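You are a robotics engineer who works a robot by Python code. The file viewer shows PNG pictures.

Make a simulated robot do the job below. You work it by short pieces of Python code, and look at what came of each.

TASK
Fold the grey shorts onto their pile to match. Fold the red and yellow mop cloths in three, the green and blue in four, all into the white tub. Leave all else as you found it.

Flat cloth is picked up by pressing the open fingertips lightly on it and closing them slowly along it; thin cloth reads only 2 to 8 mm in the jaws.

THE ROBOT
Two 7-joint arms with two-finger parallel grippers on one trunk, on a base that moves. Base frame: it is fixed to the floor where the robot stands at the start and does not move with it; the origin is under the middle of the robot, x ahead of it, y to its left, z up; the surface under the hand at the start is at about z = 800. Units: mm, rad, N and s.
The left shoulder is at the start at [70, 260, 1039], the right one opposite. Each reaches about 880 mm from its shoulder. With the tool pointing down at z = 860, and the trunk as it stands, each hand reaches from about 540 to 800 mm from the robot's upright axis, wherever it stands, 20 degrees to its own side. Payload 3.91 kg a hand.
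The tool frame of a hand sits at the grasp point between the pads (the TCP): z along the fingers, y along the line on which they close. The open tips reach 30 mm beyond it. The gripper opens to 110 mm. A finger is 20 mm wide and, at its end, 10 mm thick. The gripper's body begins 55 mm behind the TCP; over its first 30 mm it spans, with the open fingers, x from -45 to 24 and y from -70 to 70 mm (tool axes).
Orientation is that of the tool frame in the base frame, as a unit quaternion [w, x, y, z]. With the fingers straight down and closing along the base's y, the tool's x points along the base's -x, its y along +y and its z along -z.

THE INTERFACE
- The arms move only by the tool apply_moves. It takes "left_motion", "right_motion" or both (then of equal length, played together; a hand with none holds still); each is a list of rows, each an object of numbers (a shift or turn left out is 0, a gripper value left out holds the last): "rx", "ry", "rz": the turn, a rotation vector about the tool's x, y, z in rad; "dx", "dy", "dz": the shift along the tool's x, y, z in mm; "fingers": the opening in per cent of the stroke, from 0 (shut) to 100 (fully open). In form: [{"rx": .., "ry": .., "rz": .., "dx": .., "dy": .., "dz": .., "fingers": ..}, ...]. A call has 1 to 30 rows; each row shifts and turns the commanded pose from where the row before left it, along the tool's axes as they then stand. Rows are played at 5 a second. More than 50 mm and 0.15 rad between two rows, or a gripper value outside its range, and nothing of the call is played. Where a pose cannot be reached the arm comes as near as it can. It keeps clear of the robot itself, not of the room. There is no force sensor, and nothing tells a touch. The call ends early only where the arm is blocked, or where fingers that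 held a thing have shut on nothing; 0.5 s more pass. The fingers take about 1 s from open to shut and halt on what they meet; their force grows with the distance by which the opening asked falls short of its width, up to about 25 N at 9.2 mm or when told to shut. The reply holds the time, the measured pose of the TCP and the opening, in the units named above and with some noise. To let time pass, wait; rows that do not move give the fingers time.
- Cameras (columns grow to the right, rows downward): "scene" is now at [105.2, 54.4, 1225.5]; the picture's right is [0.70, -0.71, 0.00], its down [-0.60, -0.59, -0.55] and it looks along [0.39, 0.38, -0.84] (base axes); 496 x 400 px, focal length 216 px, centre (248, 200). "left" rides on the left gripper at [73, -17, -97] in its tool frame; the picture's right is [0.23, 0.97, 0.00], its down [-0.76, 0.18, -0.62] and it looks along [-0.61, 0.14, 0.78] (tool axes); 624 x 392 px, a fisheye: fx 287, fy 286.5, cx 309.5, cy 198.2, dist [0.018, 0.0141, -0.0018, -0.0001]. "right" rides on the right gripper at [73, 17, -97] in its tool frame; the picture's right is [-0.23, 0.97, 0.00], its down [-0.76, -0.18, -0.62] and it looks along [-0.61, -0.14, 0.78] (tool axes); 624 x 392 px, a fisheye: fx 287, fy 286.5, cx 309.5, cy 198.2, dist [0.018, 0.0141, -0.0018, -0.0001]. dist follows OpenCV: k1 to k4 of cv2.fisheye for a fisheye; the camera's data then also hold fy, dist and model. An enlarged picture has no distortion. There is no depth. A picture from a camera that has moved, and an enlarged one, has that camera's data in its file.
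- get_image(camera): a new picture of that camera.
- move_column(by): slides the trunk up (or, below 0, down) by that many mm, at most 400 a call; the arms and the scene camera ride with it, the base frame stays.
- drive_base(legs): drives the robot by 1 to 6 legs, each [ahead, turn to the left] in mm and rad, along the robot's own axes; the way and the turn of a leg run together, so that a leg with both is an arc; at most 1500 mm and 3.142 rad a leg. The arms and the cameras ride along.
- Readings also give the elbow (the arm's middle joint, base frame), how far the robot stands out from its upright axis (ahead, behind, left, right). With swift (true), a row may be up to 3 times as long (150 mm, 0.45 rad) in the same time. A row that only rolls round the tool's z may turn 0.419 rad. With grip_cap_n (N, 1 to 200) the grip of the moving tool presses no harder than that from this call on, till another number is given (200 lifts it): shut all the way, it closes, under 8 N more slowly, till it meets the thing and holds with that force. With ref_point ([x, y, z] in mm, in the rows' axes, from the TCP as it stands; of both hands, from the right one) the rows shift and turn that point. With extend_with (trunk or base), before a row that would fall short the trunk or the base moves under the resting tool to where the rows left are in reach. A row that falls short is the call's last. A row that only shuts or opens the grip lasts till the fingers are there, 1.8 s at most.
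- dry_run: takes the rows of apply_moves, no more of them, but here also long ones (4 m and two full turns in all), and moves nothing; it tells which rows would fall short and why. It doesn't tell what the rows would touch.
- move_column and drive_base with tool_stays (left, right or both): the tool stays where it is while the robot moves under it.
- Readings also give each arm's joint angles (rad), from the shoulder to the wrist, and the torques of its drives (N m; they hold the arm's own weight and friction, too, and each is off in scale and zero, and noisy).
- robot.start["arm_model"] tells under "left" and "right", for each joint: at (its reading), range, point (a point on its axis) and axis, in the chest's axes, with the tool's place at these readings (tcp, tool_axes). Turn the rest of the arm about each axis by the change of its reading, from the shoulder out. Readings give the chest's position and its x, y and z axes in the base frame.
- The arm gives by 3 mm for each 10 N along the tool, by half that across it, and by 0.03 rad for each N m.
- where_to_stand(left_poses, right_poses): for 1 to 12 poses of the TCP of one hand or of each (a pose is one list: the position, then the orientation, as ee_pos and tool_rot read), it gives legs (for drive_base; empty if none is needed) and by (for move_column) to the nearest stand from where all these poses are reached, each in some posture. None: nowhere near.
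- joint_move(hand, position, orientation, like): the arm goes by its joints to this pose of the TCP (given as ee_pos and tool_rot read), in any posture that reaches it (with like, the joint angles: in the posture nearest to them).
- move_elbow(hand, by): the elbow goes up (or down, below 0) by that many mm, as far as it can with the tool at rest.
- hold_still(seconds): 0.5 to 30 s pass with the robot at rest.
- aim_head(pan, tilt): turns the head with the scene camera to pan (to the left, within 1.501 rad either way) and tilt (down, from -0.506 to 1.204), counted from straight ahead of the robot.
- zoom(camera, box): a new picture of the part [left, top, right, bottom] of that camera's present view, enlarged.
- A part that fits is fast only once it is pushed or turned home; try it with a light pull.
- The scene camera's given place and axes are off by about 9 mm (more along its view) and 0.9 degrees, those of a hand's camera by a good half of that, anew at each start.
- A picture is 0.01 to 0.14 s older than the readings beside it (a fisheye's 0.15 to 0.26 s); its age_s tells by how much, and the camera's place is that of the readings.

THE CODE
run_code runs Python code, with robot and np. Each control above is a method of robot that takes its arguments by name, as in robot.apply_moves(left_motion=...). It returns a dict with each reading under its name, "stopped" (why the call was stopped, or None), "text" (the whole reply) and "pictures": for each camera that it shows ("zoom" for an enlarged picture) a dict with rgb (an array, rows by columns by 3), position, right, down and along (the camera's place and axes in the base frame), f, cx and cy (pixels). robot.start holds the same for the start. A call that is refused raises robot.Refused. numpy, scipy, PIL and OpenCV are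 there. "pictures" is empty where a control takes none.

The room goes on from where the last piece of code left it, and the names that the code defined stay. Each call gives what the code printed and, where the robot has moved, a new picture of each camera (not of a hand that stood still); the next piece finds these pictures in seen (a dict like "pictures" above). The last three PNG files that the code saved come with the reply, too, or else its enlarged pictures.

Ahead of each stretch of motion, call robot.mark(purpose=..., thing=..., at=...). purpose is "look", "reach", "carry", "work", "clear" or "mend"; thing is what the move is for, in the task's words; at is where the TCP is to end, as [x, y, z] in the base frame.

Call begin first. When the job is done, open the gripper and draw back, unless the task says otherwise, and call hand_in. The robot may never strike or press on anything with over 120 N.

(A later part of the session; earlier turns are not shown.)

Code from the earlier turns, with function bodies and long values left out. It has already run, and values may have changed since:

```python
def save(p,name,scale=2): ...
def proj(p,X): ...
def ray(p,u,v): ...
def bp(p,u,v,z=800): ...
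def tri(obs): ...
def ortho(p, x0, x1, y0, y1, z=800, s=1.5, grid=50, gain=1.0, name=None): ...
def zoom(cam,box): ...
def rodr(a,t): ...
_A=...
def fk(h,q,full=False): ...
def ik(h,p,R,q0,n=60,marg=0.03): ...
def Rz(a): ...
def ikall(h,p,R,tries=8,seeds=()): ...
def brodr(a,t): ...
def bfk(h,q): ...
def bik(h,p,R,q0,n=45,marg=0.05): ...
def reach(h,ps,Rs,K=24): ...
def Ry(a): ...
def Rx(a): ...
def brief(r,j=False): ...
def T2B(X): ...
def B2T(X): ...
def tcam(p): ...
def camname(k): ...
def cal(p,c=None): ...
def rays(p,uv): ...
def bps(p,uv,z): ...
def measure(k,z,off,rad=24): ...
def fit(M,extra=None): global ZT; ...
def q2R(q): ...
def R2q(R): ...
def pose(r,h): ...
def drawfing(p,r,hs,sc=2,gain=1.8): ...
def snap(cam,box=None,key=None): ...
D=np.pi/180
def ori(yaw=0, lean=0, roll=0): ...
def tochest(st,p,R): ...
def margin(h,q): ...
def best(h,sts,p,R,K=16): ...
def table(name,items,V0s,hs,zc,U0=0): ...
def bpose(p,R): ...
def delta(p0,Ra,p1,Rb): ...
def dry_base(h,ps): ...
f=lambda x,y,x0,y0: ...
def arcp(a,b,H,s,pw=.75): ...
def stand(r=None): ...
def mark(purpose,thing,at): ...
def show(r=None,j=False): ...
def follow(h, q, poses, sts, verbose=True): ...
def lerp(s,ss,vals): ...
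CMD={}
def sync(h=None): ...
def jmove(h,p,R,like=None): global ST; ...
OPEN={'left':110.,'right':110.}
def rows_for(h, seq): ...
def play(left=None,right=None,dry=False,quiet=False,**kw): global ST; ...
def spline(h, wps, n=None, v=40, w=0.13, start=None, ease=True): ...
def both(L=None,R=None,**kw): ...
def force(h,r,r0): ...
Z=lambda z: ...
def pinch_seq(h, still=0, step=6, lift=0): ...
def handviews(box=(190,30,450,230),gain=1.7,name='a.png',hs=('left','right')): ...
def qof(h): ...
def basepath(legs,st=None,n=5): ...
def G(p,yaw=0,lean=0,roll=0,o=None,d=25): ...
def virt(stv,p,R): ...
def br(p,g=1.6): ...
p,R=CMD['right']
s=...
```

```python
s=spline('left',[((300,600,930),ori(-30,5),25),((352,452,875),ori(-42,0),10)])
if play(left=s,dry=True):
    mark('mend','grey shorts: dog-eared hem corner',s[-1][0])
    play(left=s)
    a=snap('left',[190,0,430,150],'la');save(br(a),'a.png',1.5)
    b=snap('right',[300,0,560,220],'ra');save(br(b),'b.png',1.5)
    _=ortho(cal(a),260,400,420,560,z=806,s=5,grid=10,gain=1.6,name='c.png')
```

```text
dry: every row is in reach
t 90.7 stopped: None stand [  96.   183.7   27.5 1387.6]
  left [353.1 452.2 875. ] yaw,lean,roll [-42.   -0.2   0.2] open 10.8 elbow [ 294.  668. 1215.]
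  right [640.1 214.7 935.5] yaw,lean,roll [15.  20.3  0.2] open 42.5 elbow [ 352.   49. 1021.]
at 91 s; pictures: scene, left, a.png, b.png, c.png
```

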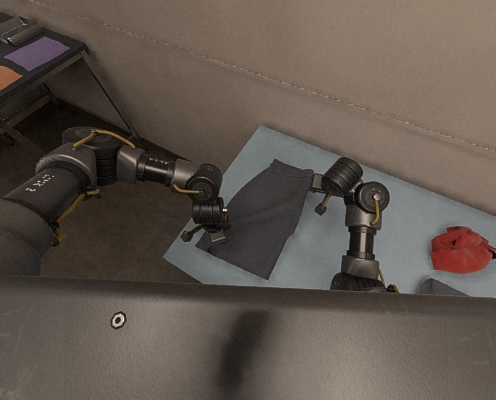

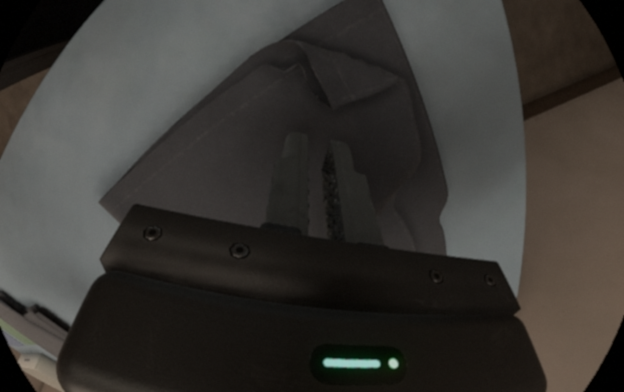

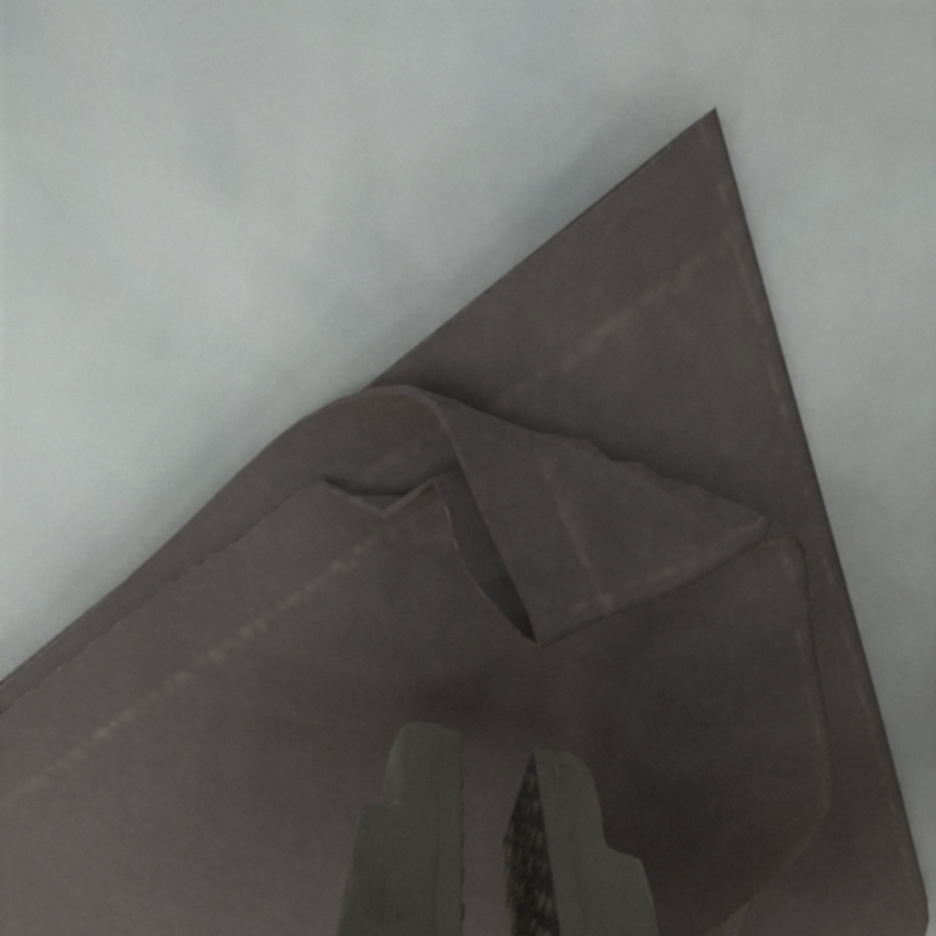

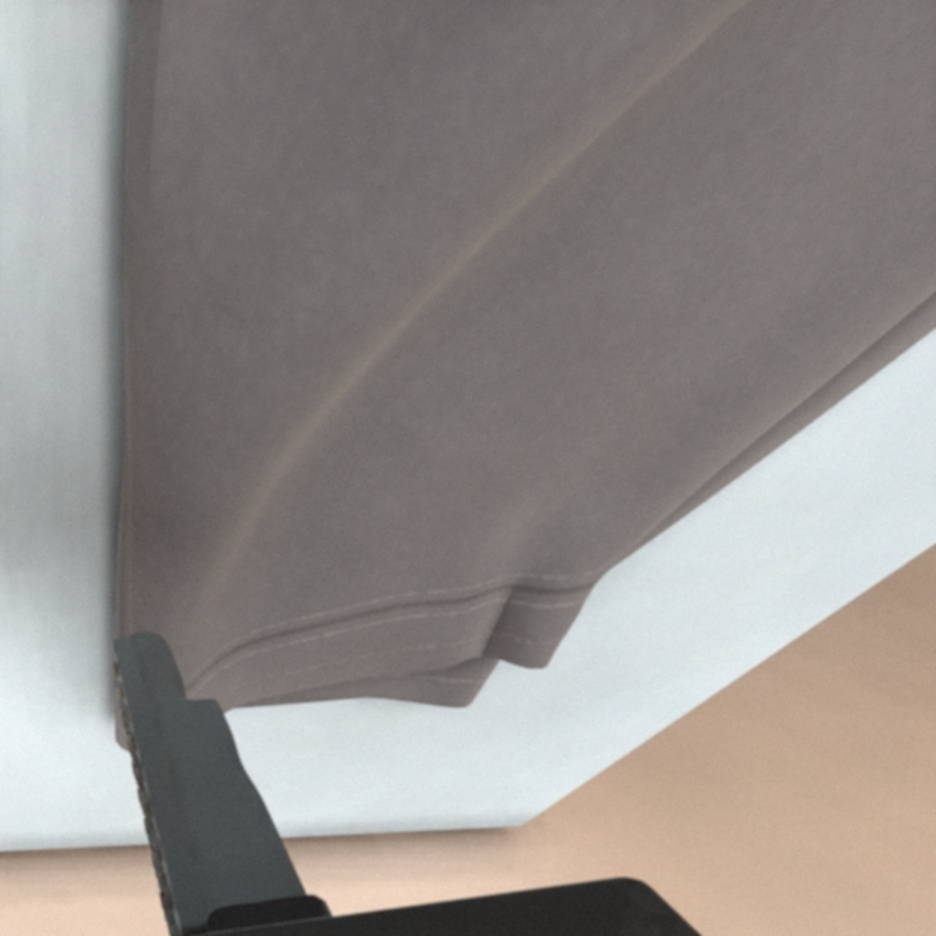

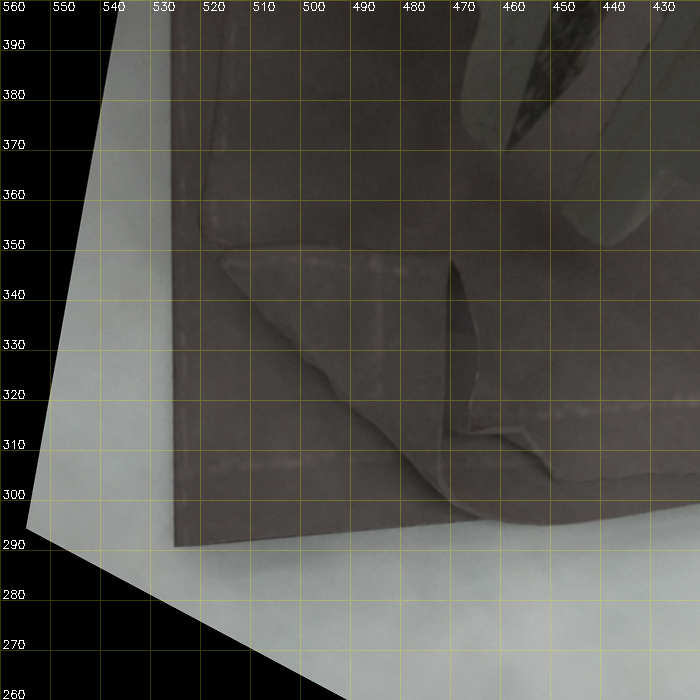

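```python
R=ori(-42,0)
s=spline('left',[((354,451,846),R),((345,460,839.5),R),((318,488,839.5),R),((292,516,841),R),((284,526,858),R),((330,545,925),ori(-30,5),20)],v=16)
if play(left=s,dry=True):
    mark('mend','grey shorts: stroke the dog-ear flat',(292,516,841))
    play(left=s)
    a=snap('scene',[170,150,300,290],'sa');save(br(a,1.4),'b.png',2)
    a=snap('left',[100,0,430,200],'la');save(br(a),'a.png',1.5)
```

```text
dry: every row is in reach
t 94.7 stopped: None stand [  96.   183.8   27.5 1388.5]
  left [330.8 544.7 924.5] yaw,lean,roll [-29.8   4.8  -0. ] open 21.1 elbow [ 215.  759. 1265.]
  right [640.  214.6 935.5] yaw,lean,roll [15.  20.3  0.2] open 42.5 elbow [ 353.   48. 1022.]
at 95 s; pictures: scene, left, b.png, a.png
```

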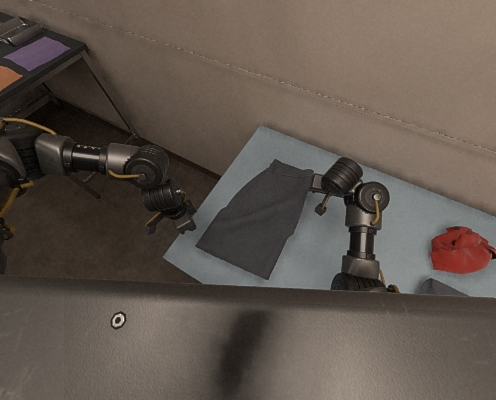

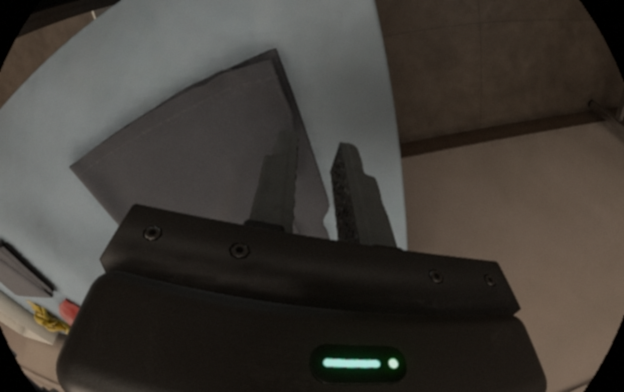

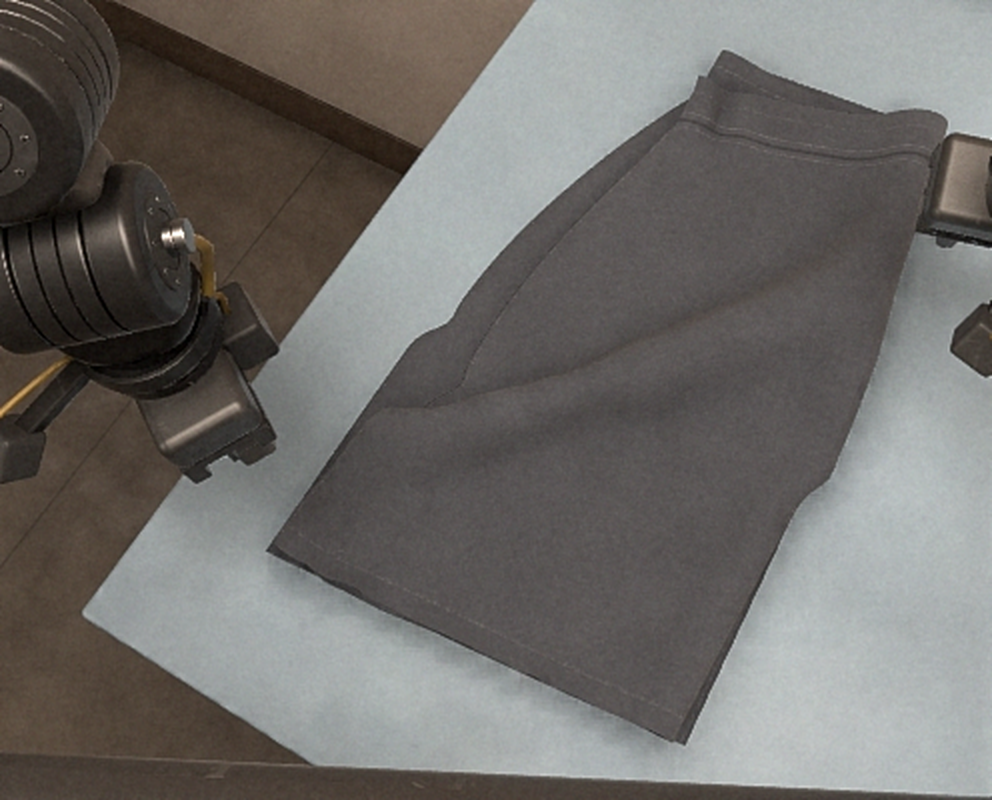

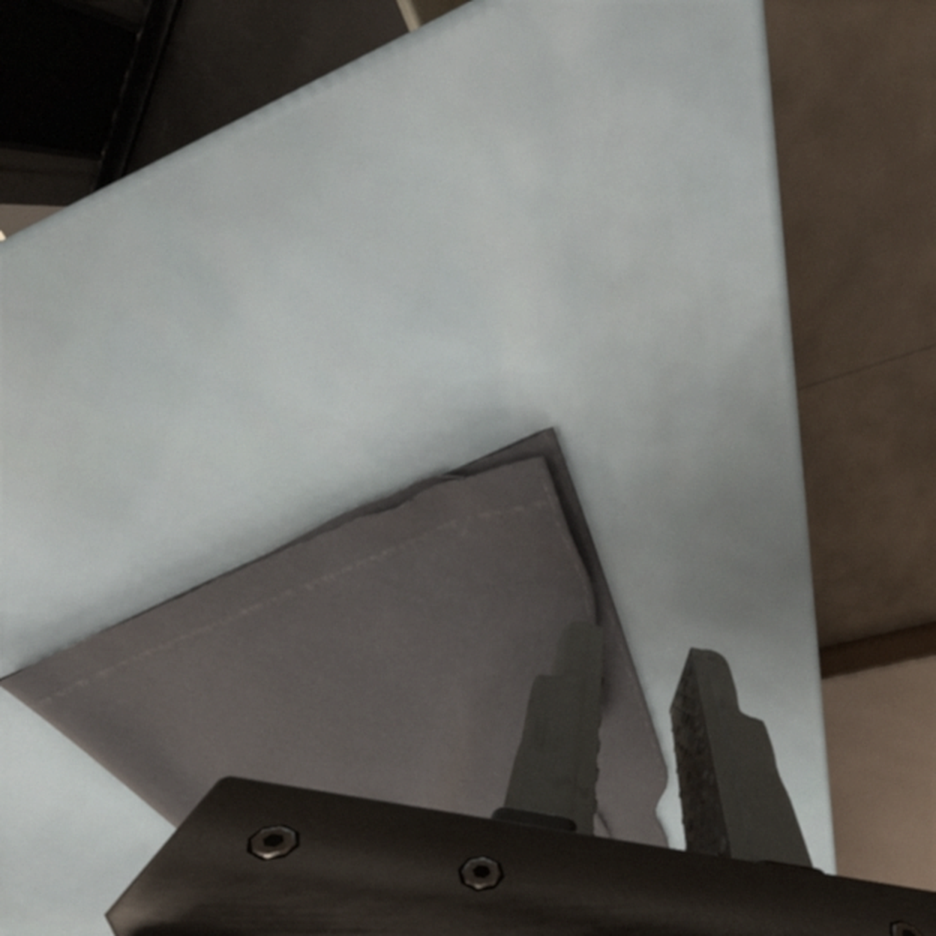

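```python
for zc in(1220,1270,1320):
    st=(167,221,7,zc);st2=(-150,182,7,zc)
    f=lambda h,s,e:round(float(best(h,[s],e[0],e[1],K=40)[0][0]),2)
    print(zc,'fix',f('left',st,G((735,435,815),5,10)),
     'grasp',[(f('left',st,G((762,425,810),-83,l)),f('right',st,G((778,300,810),97,l))) for l in(0,10,20)],
     'mid',f('left',st,G((650,415,950),-83,12,20)),f('right',st,G((665,290,950),97,12,-20)),
     'end',f('left',st2,G((245,370,825),-83,12,45)),f('right',st2,G((260,245,825),97,12,-45)))
print(np.round(ori(-83,12,45)[:,2],2),np.round(ori(97,12,-45)[:,2],2))
```

```text
1220 fix 0.28 grasp [(0.13, 0.11), (0.35, 0.3), (0.38, 0.32)] mid 0.17 0.18 end 0.15 0.35
1270 fix 0.26 grasp [(0.24, 0.14), (0.25, 0.23), (0.44, 0.3)] mid 0.24 0.34 end 0.29 0.45
1320 fix 0.35 grasp [(0.38, 0.12), (0.33, 0.17), (0.39, 0.22)] mid 0.09 0.43 end 0.45 0.44
[ 0.71 -0.12 -0.69] [ 0.66  0.29 -0.69]
at 95 s; pictures: none, as the robot has not moved
```

```python
mark('reach','grey shorts: waist',(735,435,900))
ST=robot.drive_base(legs=[[78,0],[0,-20.5*D]]);show()
ST=robot.move_column(by=-95,tool_stays='both');show(j=True);sync()
s=both([((640,460,915),ori(-20,10),30),((730,437,885),ori(5,10),30)],[((740,215,915),ori(60,15),45)])
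if play(**s,dry=True):
    play(**s)
    a=snap('left',[150,0,470,200],'la');b=snap('right',[150,0,470,200],'ra');save(np.concatenate([br(a),br(b)],1),'a.png',1)
    im=[ortho(cal(x),660,830,230,480,z=812,s=3,grid=10,gain=1.6) for x in(a,b)];save(np.concatenate(im,1),'b.png',1)
```

```text
t 97.5 stopped: None stand [ 166.9  221.2    7.  1388.5]
  left [513.  476.8 924.6] yaw,lean,roll [-50.3   4.8   0. ] open 21.1 elbow [ 479.  718. 1265.]
  right [687.2  59.7 935.6] yaw,lean,roll [-5.3 20.2  0.1] open 42.5 elbow [ 360.    4. 1022.]
t 98.6 stopped: None stand [ 166.6  220.5    7.  1364.1]
  left [512.7 476.  925. ] yaw,lean,roll [-50.3   4.8   0. ] open 21.1 elbow [ 485.  720. 1256.]
     q [1.26, 0.623, -1.864, 2.114, -1.197, -0.496, 1.993] tau [17.08, 0.86, 6.83, 2.56, 0.29, -0.13, -0.03]
  right [687.1  59.2 935.8] yaw,lean,roll [-5.3 20.2  0.3] open 42.5 elbow [ 361.   35. 1002.]
     q [0.19, -0.155, 0.206, 1.901, -0.97, -1.798, 0.932] tau [12.26, -2.45, -2.15, 7.07, 0.15, 0.24, -0.07]
dry: right hand would fall short: row 11, 12 (row 11: the arm would meet the robot's body; short by 10.0 mm and 0.07 rad; another posture of the arm reaches the last pose; with extend_with the robot looks for a place from which the rows are in reach)
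at 99 s; pictures: scene, right, left
```

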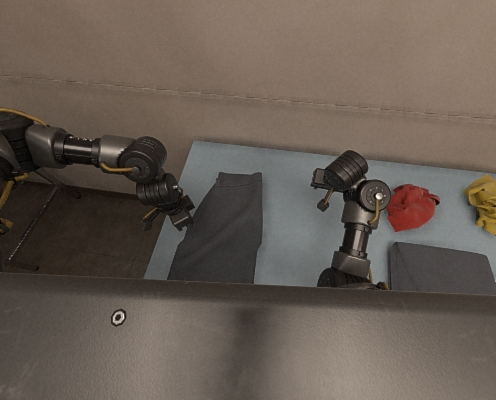

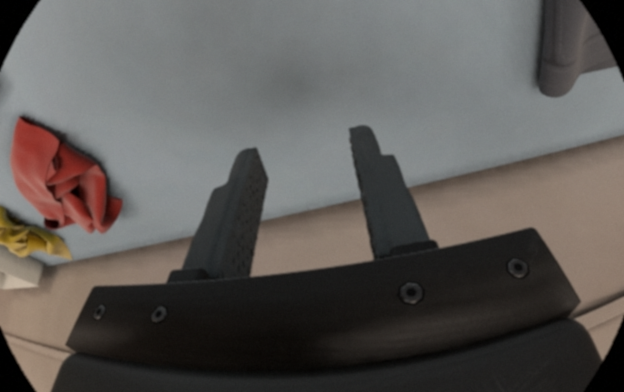

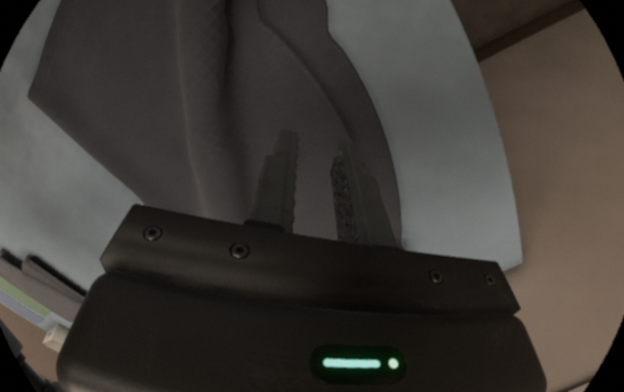

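```python
print(ST['text'][-400:])
for h in('left','right'):_A[h]['rg'][1,0]=-0.2
def bq(h,s,e):
    m,q=best(h,[s],e[0],e[1],K=80);return round(float(m[0]),2),np.round(q[0],2).tolist()
for st in[(167,221,7,1364),(167,221,7,1290),(167,221,14,1290)]:
    print(st)
    for l in(5,15,25): print('  ',l,bq('left',st,G((762,425,810),-83,l)),bq('right',st,G((778,300,810),97,l)))
```

```text
.15, 0.24, -0.07]
right_elbow: [337.0, 135.0, 1002.0]
right hand out of reach, approached as far as the arm can: row 1
trunk travel left (down, up): [-873.0, 67.0]
robot x, y, heading: [99.0, 258.8, 0.406]
stands out: [520.0, 280.0, 530.0, 320.0]
chest position: [97.9, 258.4, 1364.1]
chest axes: [[0.9184, 0.3956, 0.0001], [-0.3956, 0.9184, 0.0001], [0.0, -0.0001, 1.0]]
head pan, tilt: [0.051, 1.1]
(167, 221, 7, 1364)
   5 (0.2, [0.84, -0.0, -0.37, 0.52, -0.96, -1.13, -0.39]) (-1.0, [0.85, -0.18, -0.28, 0.48, -0.71, -1.3, -0.43])
   15 (0.28, [1.16, 0.1, -1.83, 0.58, -0.93, 0.23, 0.56]) (-1.0, [0.76, -0.18, -0.15, 0.57, -0.66, -1.21, -0.66])
   25 (0.2, [0.76, 0.0, 0.15, 0.51, -0.94, -1.16, -0.8]) (-0.1, [0.91, -0.18, -0.1, 0.2, -0.67, -0.91, -0.79])
(167, 221, 7, 1290)
   5 (0.32, [1.31, 0.13, -1.81, 0.85, -1.14, 0.04, 0.75]) (-1.0, [1.35, -0.18, -2.04, 0.67, -1.03, 0.23, 0.96])
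   15 (0.41, [1.27, 0.24, -1.72, 0.92, -1.05, 0.11, 0.69]) (0.08, [1.28, -0.12, -1.83, 0.59, -1.03, 0.21, 0.77])
   25 (0.52, [1.29, 0.32, -1.84, 0.99, -0.84, 0.3, 0.74]) (0.21, [1.24, 0.01, -1.73, 0.73, -0.93, 0.22, 0.74])
(167, 221, 14, 1290)
   5 (0.05, [0.92, -0.15, -0.23, 0.55, -1.03, -1.36, -0.42]) (0.2, [1.24, -0.0, -1.59, 0.68, -1.24, -0.13, 0.78])
   15 (0.17, [1.31, -0.03, -1.91, 0.62, -1.01, 0.32, 0.63]) (0.34, [1.25, 0.14, -1.68, 0.91, -1.05, 0.02, 0.87])
   25 (0.24, [1.24, 0.04, -1.72, 0.58, -1.02, 0.35, 0.46]) (0.45, [1.23, 0.25, -1.7, 1.02, -0.88, 0.11, 0.87])
at 99 s; pictures: none, as the robot has not moved
```

```python
ST=robot.drive_base(legs=[[0,3.5*D]]);sync();show()
s=both([((640,480,975),ori(-20,10),30),((728,437,970),ori(5,10),30)],[((735,190,1000),ori(75,22),45)])
if play(**s,dry=True):
    play(**s,quiet=True)
    ST=robot.move_column(by=-85);sync();show(j=True)
    a=snap('left',[150,0,470,200],'la');b=snap('right',[150,0,470,200],'ra');save(np.concatenate([br(a),br(b)],1),'a.png',1)
    im=[ortho(cal(x),660,830,230,480,z=812,s=3,grid=10,gain=1.6) for x in(a,b)];save(np.concatenate(im,1),'b.png',1)
```

```text
t 100.0 stopped: None stand [ 166.5  221.7   10.5 1364.1]
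  left [496.3 498.3 924.3] yaw,lean,roll [-46.8   4.9   0. ] open 21.1 elbow [ 453.  738. 1256.]
  right [695.8  92.3 935.7] yaw,lean,roll [-1.8 20.2  0.2] open 42.5 elbow [ 372.   47. 1002.]
dry: right hand would fall short: row 5, 6, 7, 8, 9, 10, 11, 12, 13 (row 5: the arm would meet the robot's body; short by 10.0 mm and 0.105 rad; another posture of the arm reaches the last pose; with extend_with the robot looks for a place from which the rows are in reach)
at 100 s; pictures: scene, right, left
```

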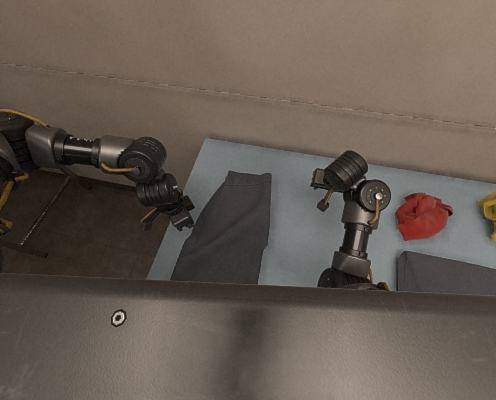

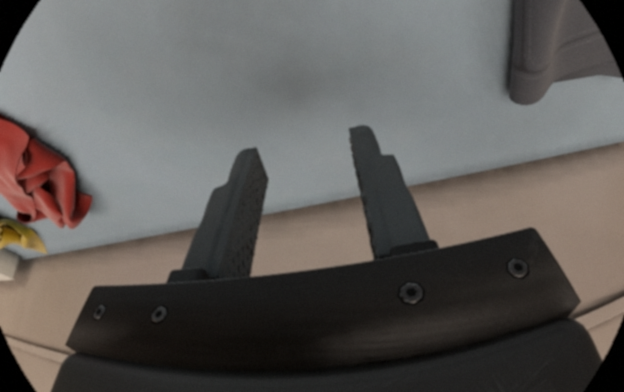

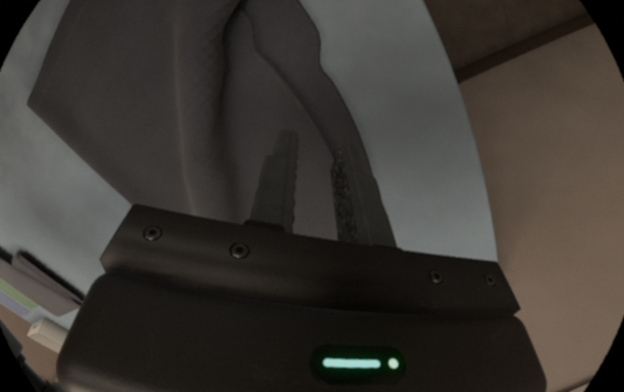

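```python
s=spline('left',[((640,480,975),ori(-20,10),30),((728,437,970),ori(5,10),30)])
if play(left=s,dry=True):
    play(left=s,quiet=True)
    jmove('right',(745,195,1000),ori(90,22),like=[1.15,.3,-1.65,1.3,-1,-.1,.9])
    ST=robot.move_column(by=-85);sync();show(j=True)
    a=snap('left',[150,0,470,200],'la');b=snap('right',[150,0,470,200],'ra');save(np.concatenate([br(a),br(b)],1),'a.png',1)
    im=[ortho(cal(x),660,830,230,480,z=812,s=3,grid=10,gain=1.6) for x in(a,b)];save(np.concatenate(im,1),'b.png',1)
```

```text
dry: every row is in reach
t 107.2 stopped: None stand [ 166.3  220.5   10.5 1279.3]
  left [727.5 436.  885.9] yaw,lean,roll [ 4.8  9.9 -0.2] open 28.1 elbow [ 540.  611. 1202.]
     q [1.374, 0.227, -1.696, 1.316, -1.255, -0.284, 2.536] tau [23.81, -1.11, 7.98, 0.42, 0.35, -0.22, -0.03]
  right [744.6 194.5 915.3] yaw,lean,roll [89.9 22.  -0.2] open 42.5 elbow [ 639. -113. 1184.]
     q [1.285, 0.499, -1.484, 1.522, -1.145, -0.093, 1.124] tau [22.72, -0.32, 7.08, 1.95, 0.76, 0.03, -0.18]
at 107 s; pictures: scene, right, left, a.png, b.png
```

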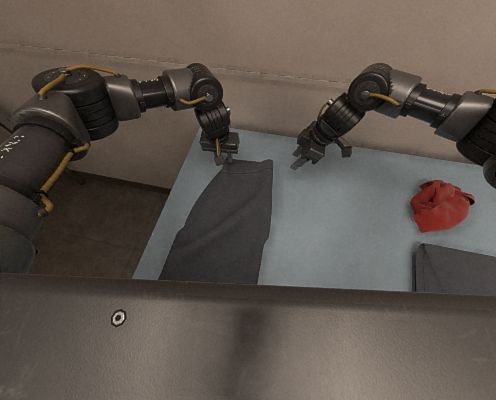

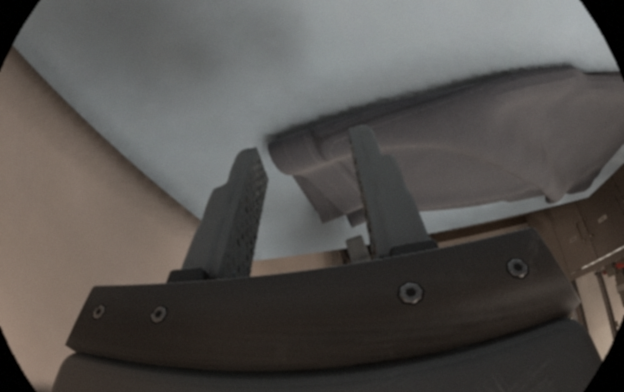

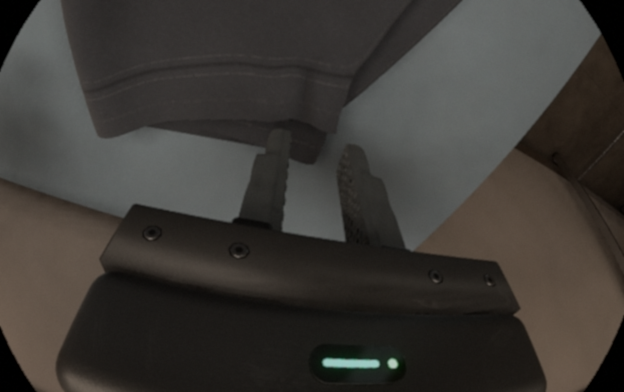

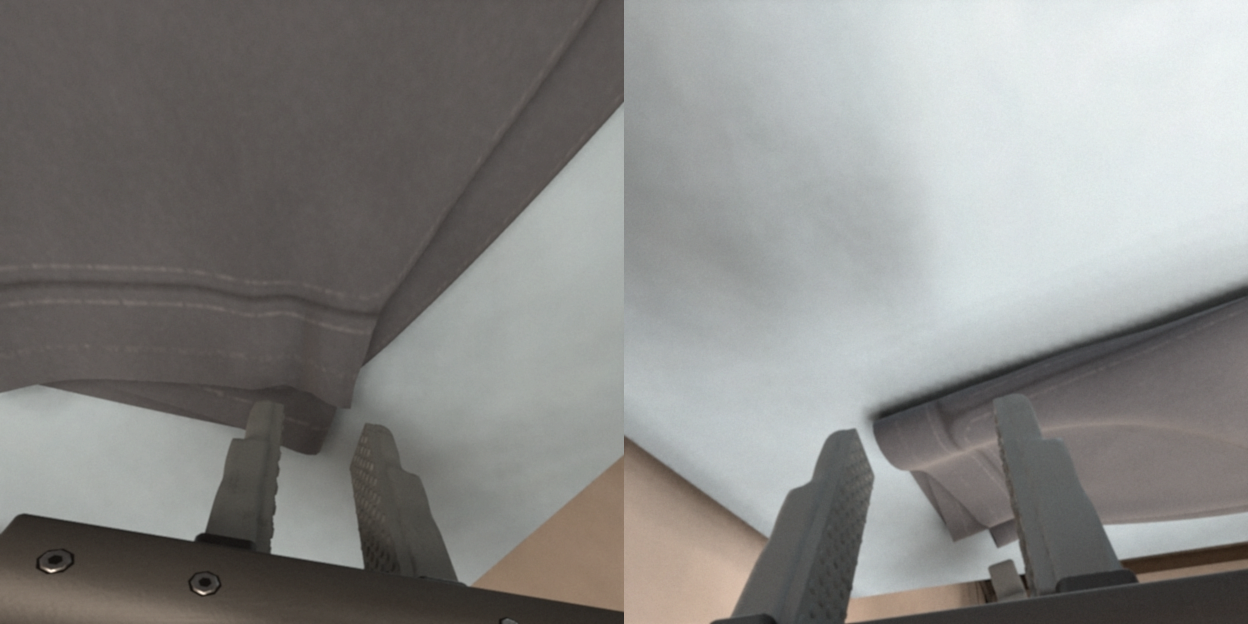

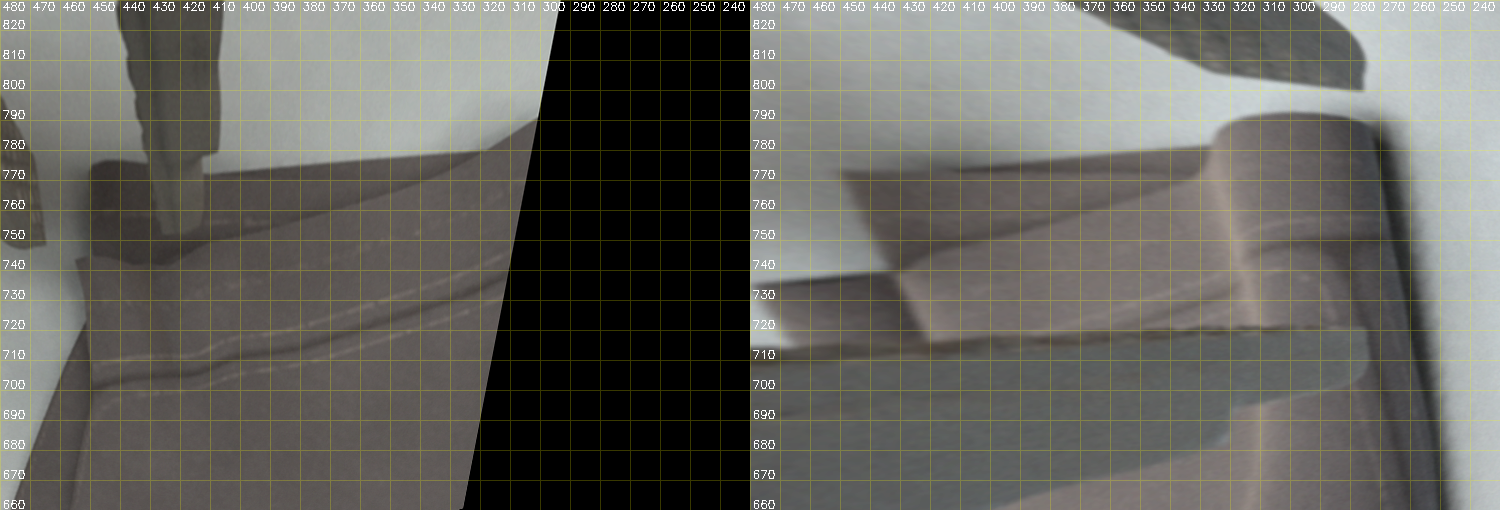

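```python
mark('mend','grey shorts: even the top waist corner',(724,441,843))
R=ori(5,10)
play(left=spline('left',[((724,441,862),R,44),((724,441,843),R,44)],v=18),quiet=True)
play(left=pinch_seq('left',-1,step=8))
handviews(hs=('left',))
```

```text
t 110.0 stopped: None stand [ 167.   220.7   10.5 1279.3]
  left [726.3 421.2 842.4] yaw,lean,roll [ 5.2 10.2  0.2] open 8.9 elbow [ 539.  590. 1173.]
  right [745.  194.7 914.4] yaw,lean,roll [89.9 22.  -0.2] open 42.5 elbow [ 639. -113. 1184.]
at 110 s; pictures: scene, left, a.png
```

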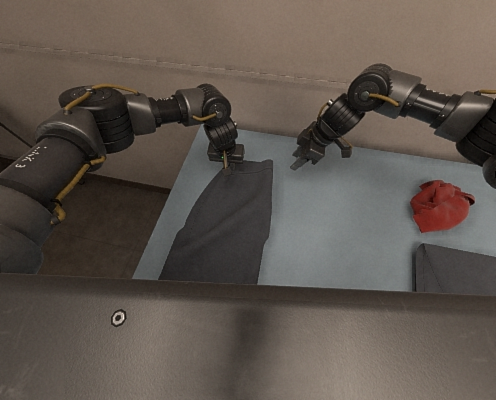

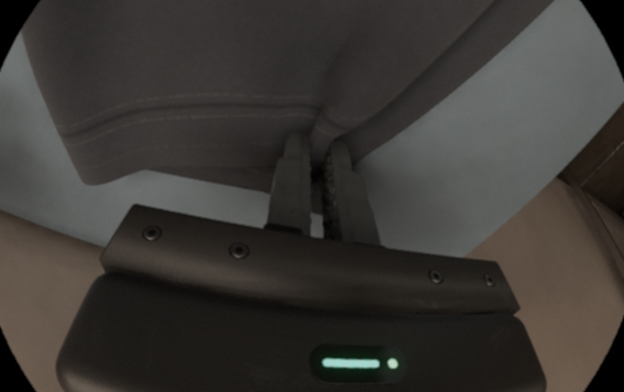

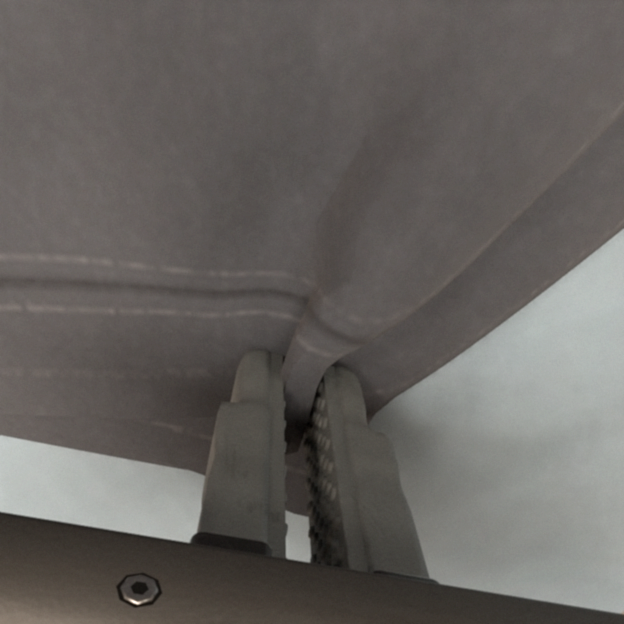

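```python
R=CMD['left'][1]
play(left=spline('left',[((738,423,856),R),((757,425,850),R)],v=12))
a=snap('scene',[150,130,320,290],'sa');save(br(a,1.4),'b.png',2)
_=ortho(cal(a),330,830,180,580,z=808,s=1.6,gain=1.5,name='c.png')
handviews(hs=('left',))
```

```text
t 111.5 stopped: None stand [ 166.9  220.6   10.5 1279.3]
  left [757.8 425.2 848.9] yaw,lean,roll [ 5.2 10.1  0.3] open 8.9 elbow [ 545.  570. 1180.]
  right [744.9 194.6 914.5] yaw,lean,roll [89.9 22.  -0.2] open 42.5 elbow [ 639. -113. 1184.]
at 112 s; pictures: scene, left, b.png, c.png, a.png
```

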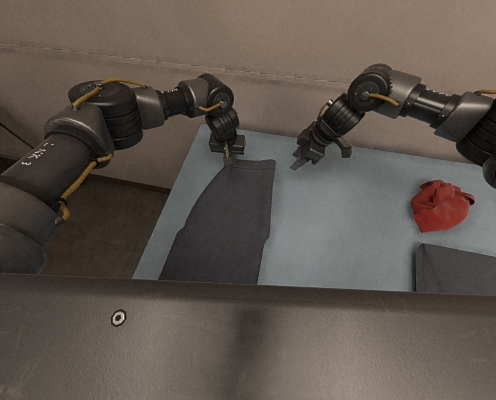

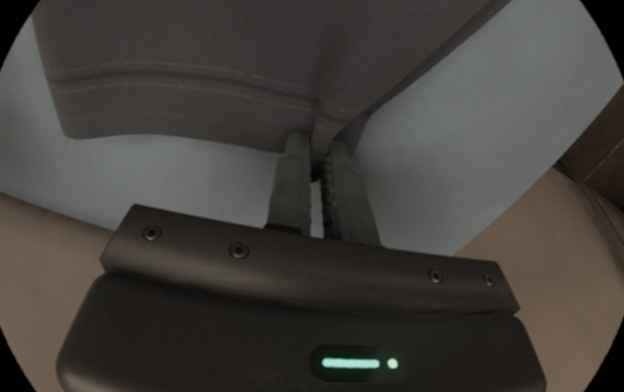

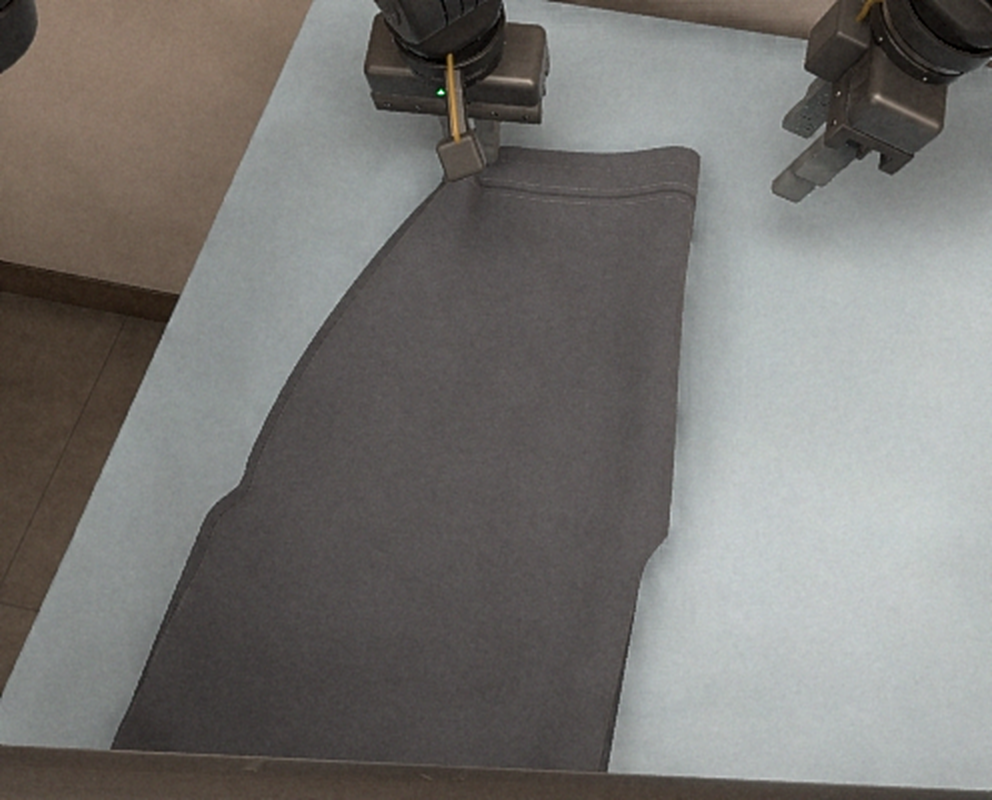

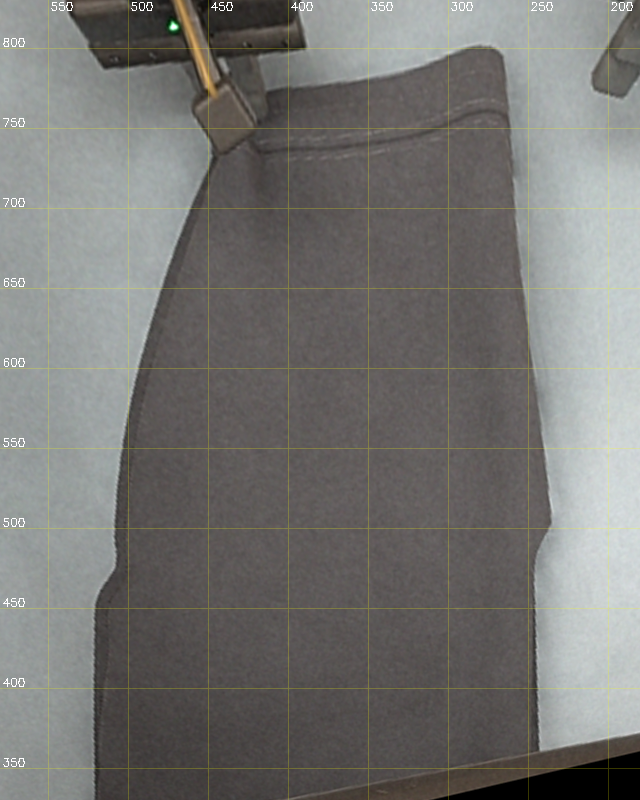

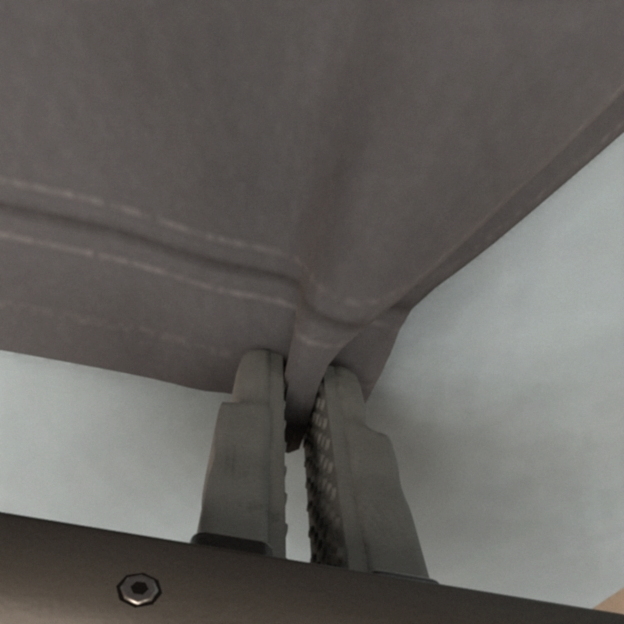

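```python
p,R=CMD['left']
s=[(p+R[:,1]*d-Z(4),R,o) for d,o in((5,18),(11,30),(17,42))];OPEN['left']=42
s+=spline('left',[(p+[0,22,25],R,46),((760,440,890),ori(-50,14),52),((755,436,880),ori(-84,17),54)],start=s[-1][:2],w=.14)
sr=spline('right',[((768,285,885),ori(96,20),54)],n=len(s))
if play(left=s,right=sr,dry=True):
    mark('reach','grey shorts: waistband',(755,436,880))
    play(left=s,right=sr);show(j=True)
    a=snap('left',[150,0,470,200],'la');b=snap('right',[150,0,470,200],'ra');save(np.concatenate([br(a),br(b)],1),'a.png',1)
    im=[ortho(cal(x),680,830,230,480,z=810,s=3,grid=10,gain=1.6) for x in(a,b)];save(np.concatenate(im,1),'b.png',1)
```

```text
dry: every row is in reach
t 115.6 stopped: None stand [ 166.9  221.1   10.5 1279.2]
  left [756.  436.8 879.6] yaw,lean,roll [-83.7  16.9   0.1] open 52.6 elbow [ 546.  606. 1234.]
  right [768.3 285.9 884.3] yaw,lean,roll [96.2 20.   0.2] open 54.5 elbow [ 648.    6. 1180.]
t 115.6 stopped: None stand [ 166.9  221.1   10.5 1279.2]
  left [756.  436.8 879.6] yaw,lean,roll [-83.7  16.9   0.1] open 52.6 elbow [ 546.  606. 1234.]
     q [1.485, 0.204, -2.023, 1.089, -0.876, 0.321, 0.915] tau [25.26, -0.99, 7.45, -1.29, 0.44, 0.07, 0.03]
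  right [768.3 285.9 884.3] yaw,lean,roll [96.2 20.   0.2] open 54.5 elbow [ 648.    6. 1180.]
     q [1.304, 0.183, -1.567, 1.082, -1.127, -0.002, 0.925] tau [25.86, -0.99, 6.21, 2.12, 0.53, 0.06, -0.09]
at 116 s; pictures: scene, right, left, a.png, b.png
```

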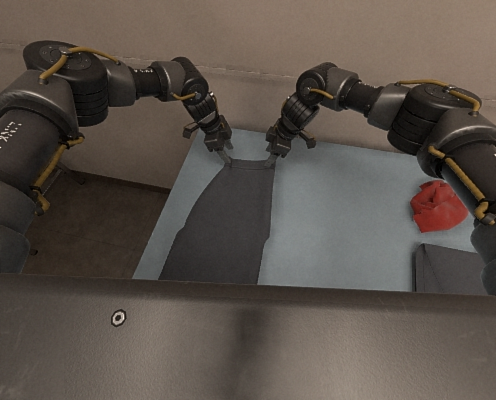

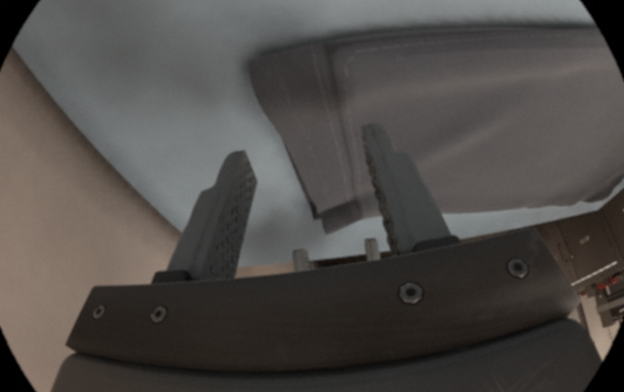

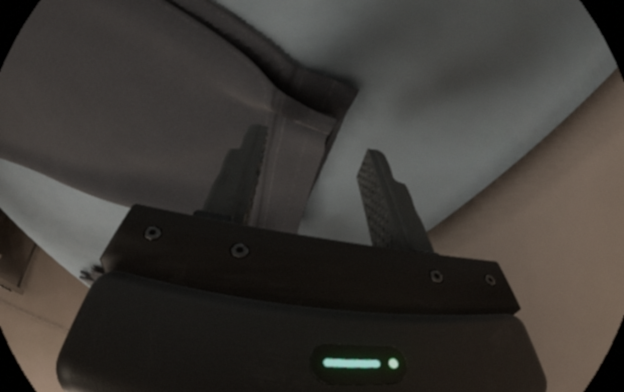

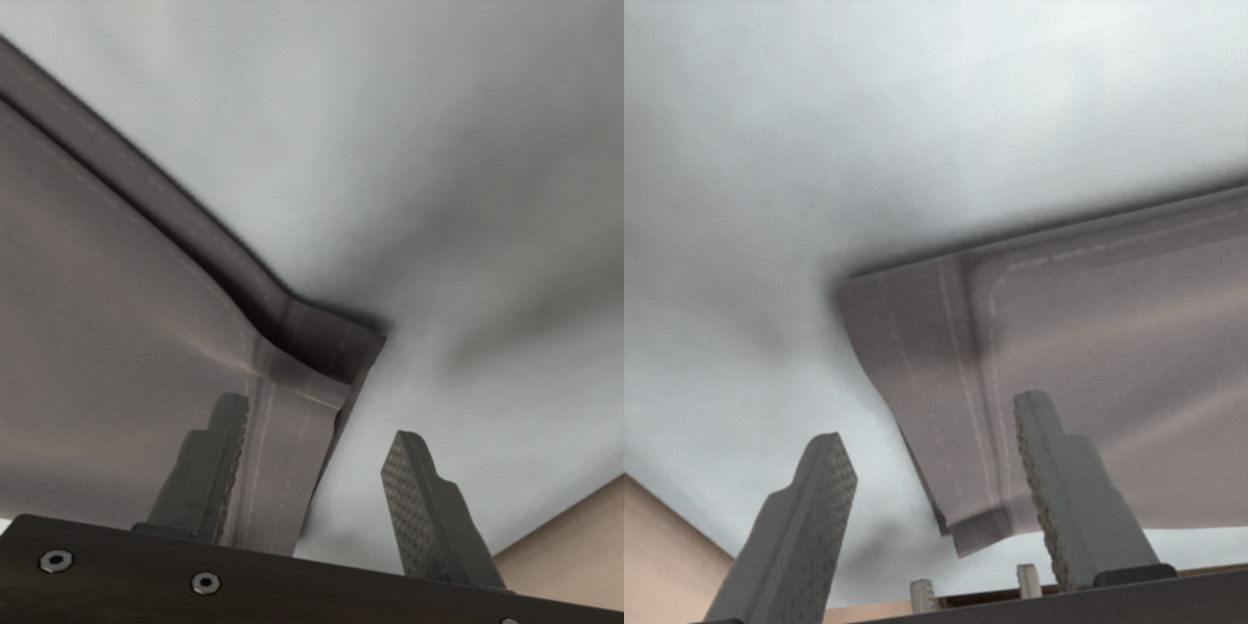

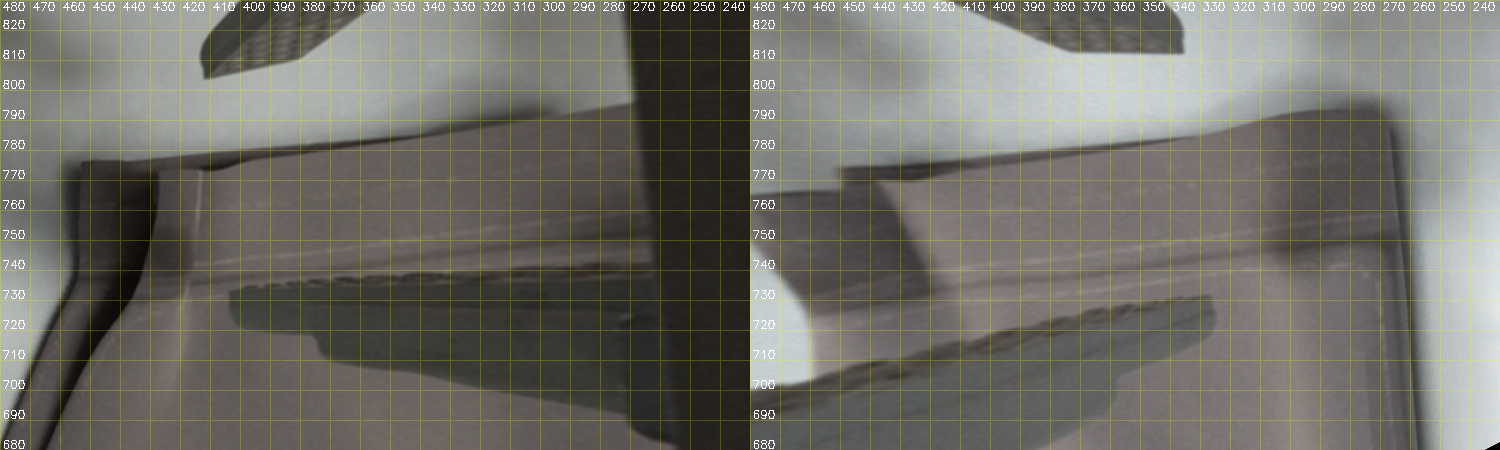

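```python
eL=G((756,408,802),-84,16,-4.5,56,d=30);eR=G((770,307,802.5),96,19,4.5,56,d=30)
up=lambda e,z,o=None:(e[0]+Z(z),e[1],e[2] if o is None else o)
s=both([up(eL,22),eL],[up(eR,22),eR],v=14)
if play(**s,dry=True):
    mark('reach','grey shorts: waistband',eL[0])
    play(**s);print(eL[0],eR[0]);handviews()
```

```text
dry: every row is in reach
t 117.3 stopped: None stand [ 164.7  220.2   10.5 1279.4]
  left [758.2 416.5 835.5] yaw,lean,roll [-83.7  16.   -4. ] open 55.2 elbow [ 554.  547. 1197.]
  right [772.9 297.8 834.2] yaw,lean,roll [96.3 19.1  4.7] open 54.2 elbow [ 631.   72. 1161.]
[757.38583851 416.4603268  830.74895341] [773.23427842 297.51909211 830.77811572]
at 117 s; pictures: scene, right, left, a.png
```

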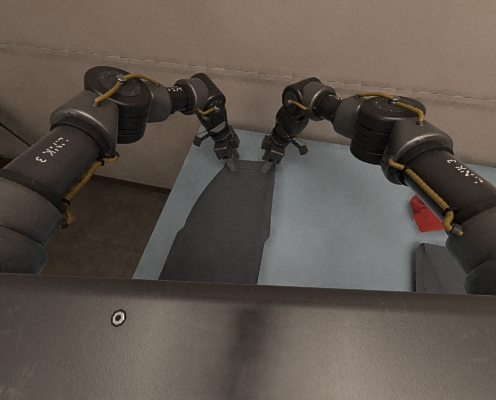

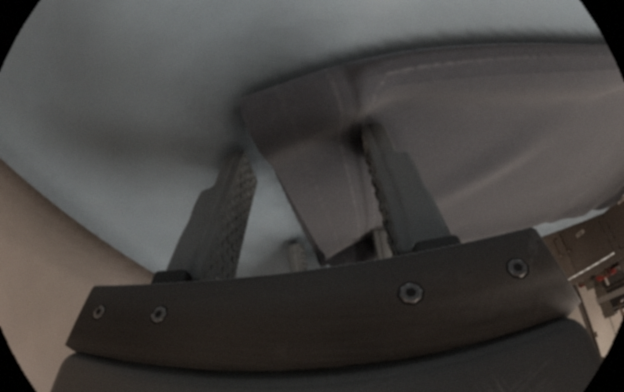

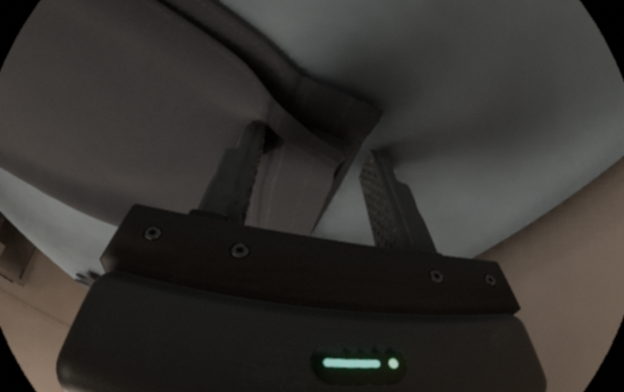

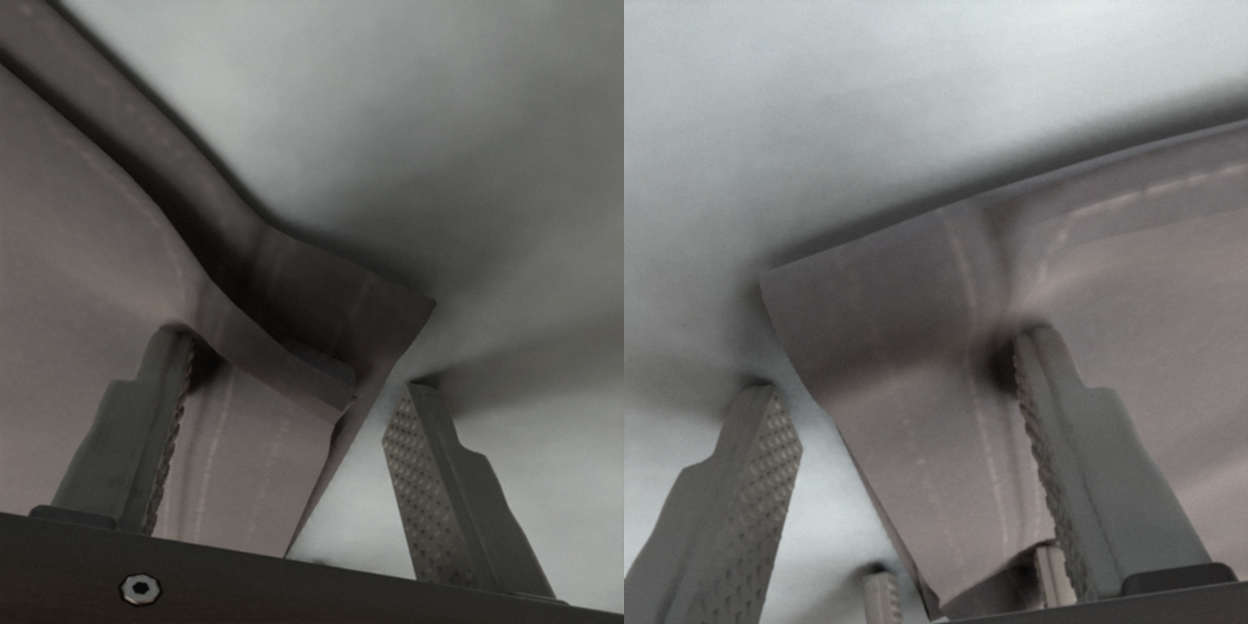

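```python
def pinch2(h,still,omin=4,droll=0,step=7,lift=0,o_end=0):
    p,R=CMD[h];o0=OPEN[h];n=int(np.ceil((o0-o_end)/step));out=[];tip=p+30*R[:,2]
    yh=R[:,1]*[1,1,0];yh/=np.linalg.norm(yh);ax=np.cross(yh,[0,0,1.])
    for i in range(1,n+1):
        o=o0+(o_end-o0)*i/n;f=(o0-max(o,omin))/(o0-omin)
        Ri=rodr(ax,droll*D*f)@R
        out.append((tip+yh*still*(o0-omin)/2*f+Z(lift*f)-30*Ri[:,2],Ri,o))
    return out+[out[-1]]
sl=pinch2('left',-1,16,-3.5,lift=1.5);sr=pinch2('right',1,16,3.5,lift=1)
play(left=sl,right=sr);handviews(name='a.png')
```

```text
t 119.8 stopped: None stand [ 164.9  220.    10.5 1279.2]
  left [741.  413.4 836.9] yaw,lean,roll [-83.8  16.   -7.9] open 10.1 elbow [ 555.  548. 1198.]
  right [755.1 297.3 836.5] yaw,lean,roll [96.  19.2  7.8] open 8.4 elbow [ 632.   64. 1159.]
at 120 s; pictures: scene, right, left, a.png
```

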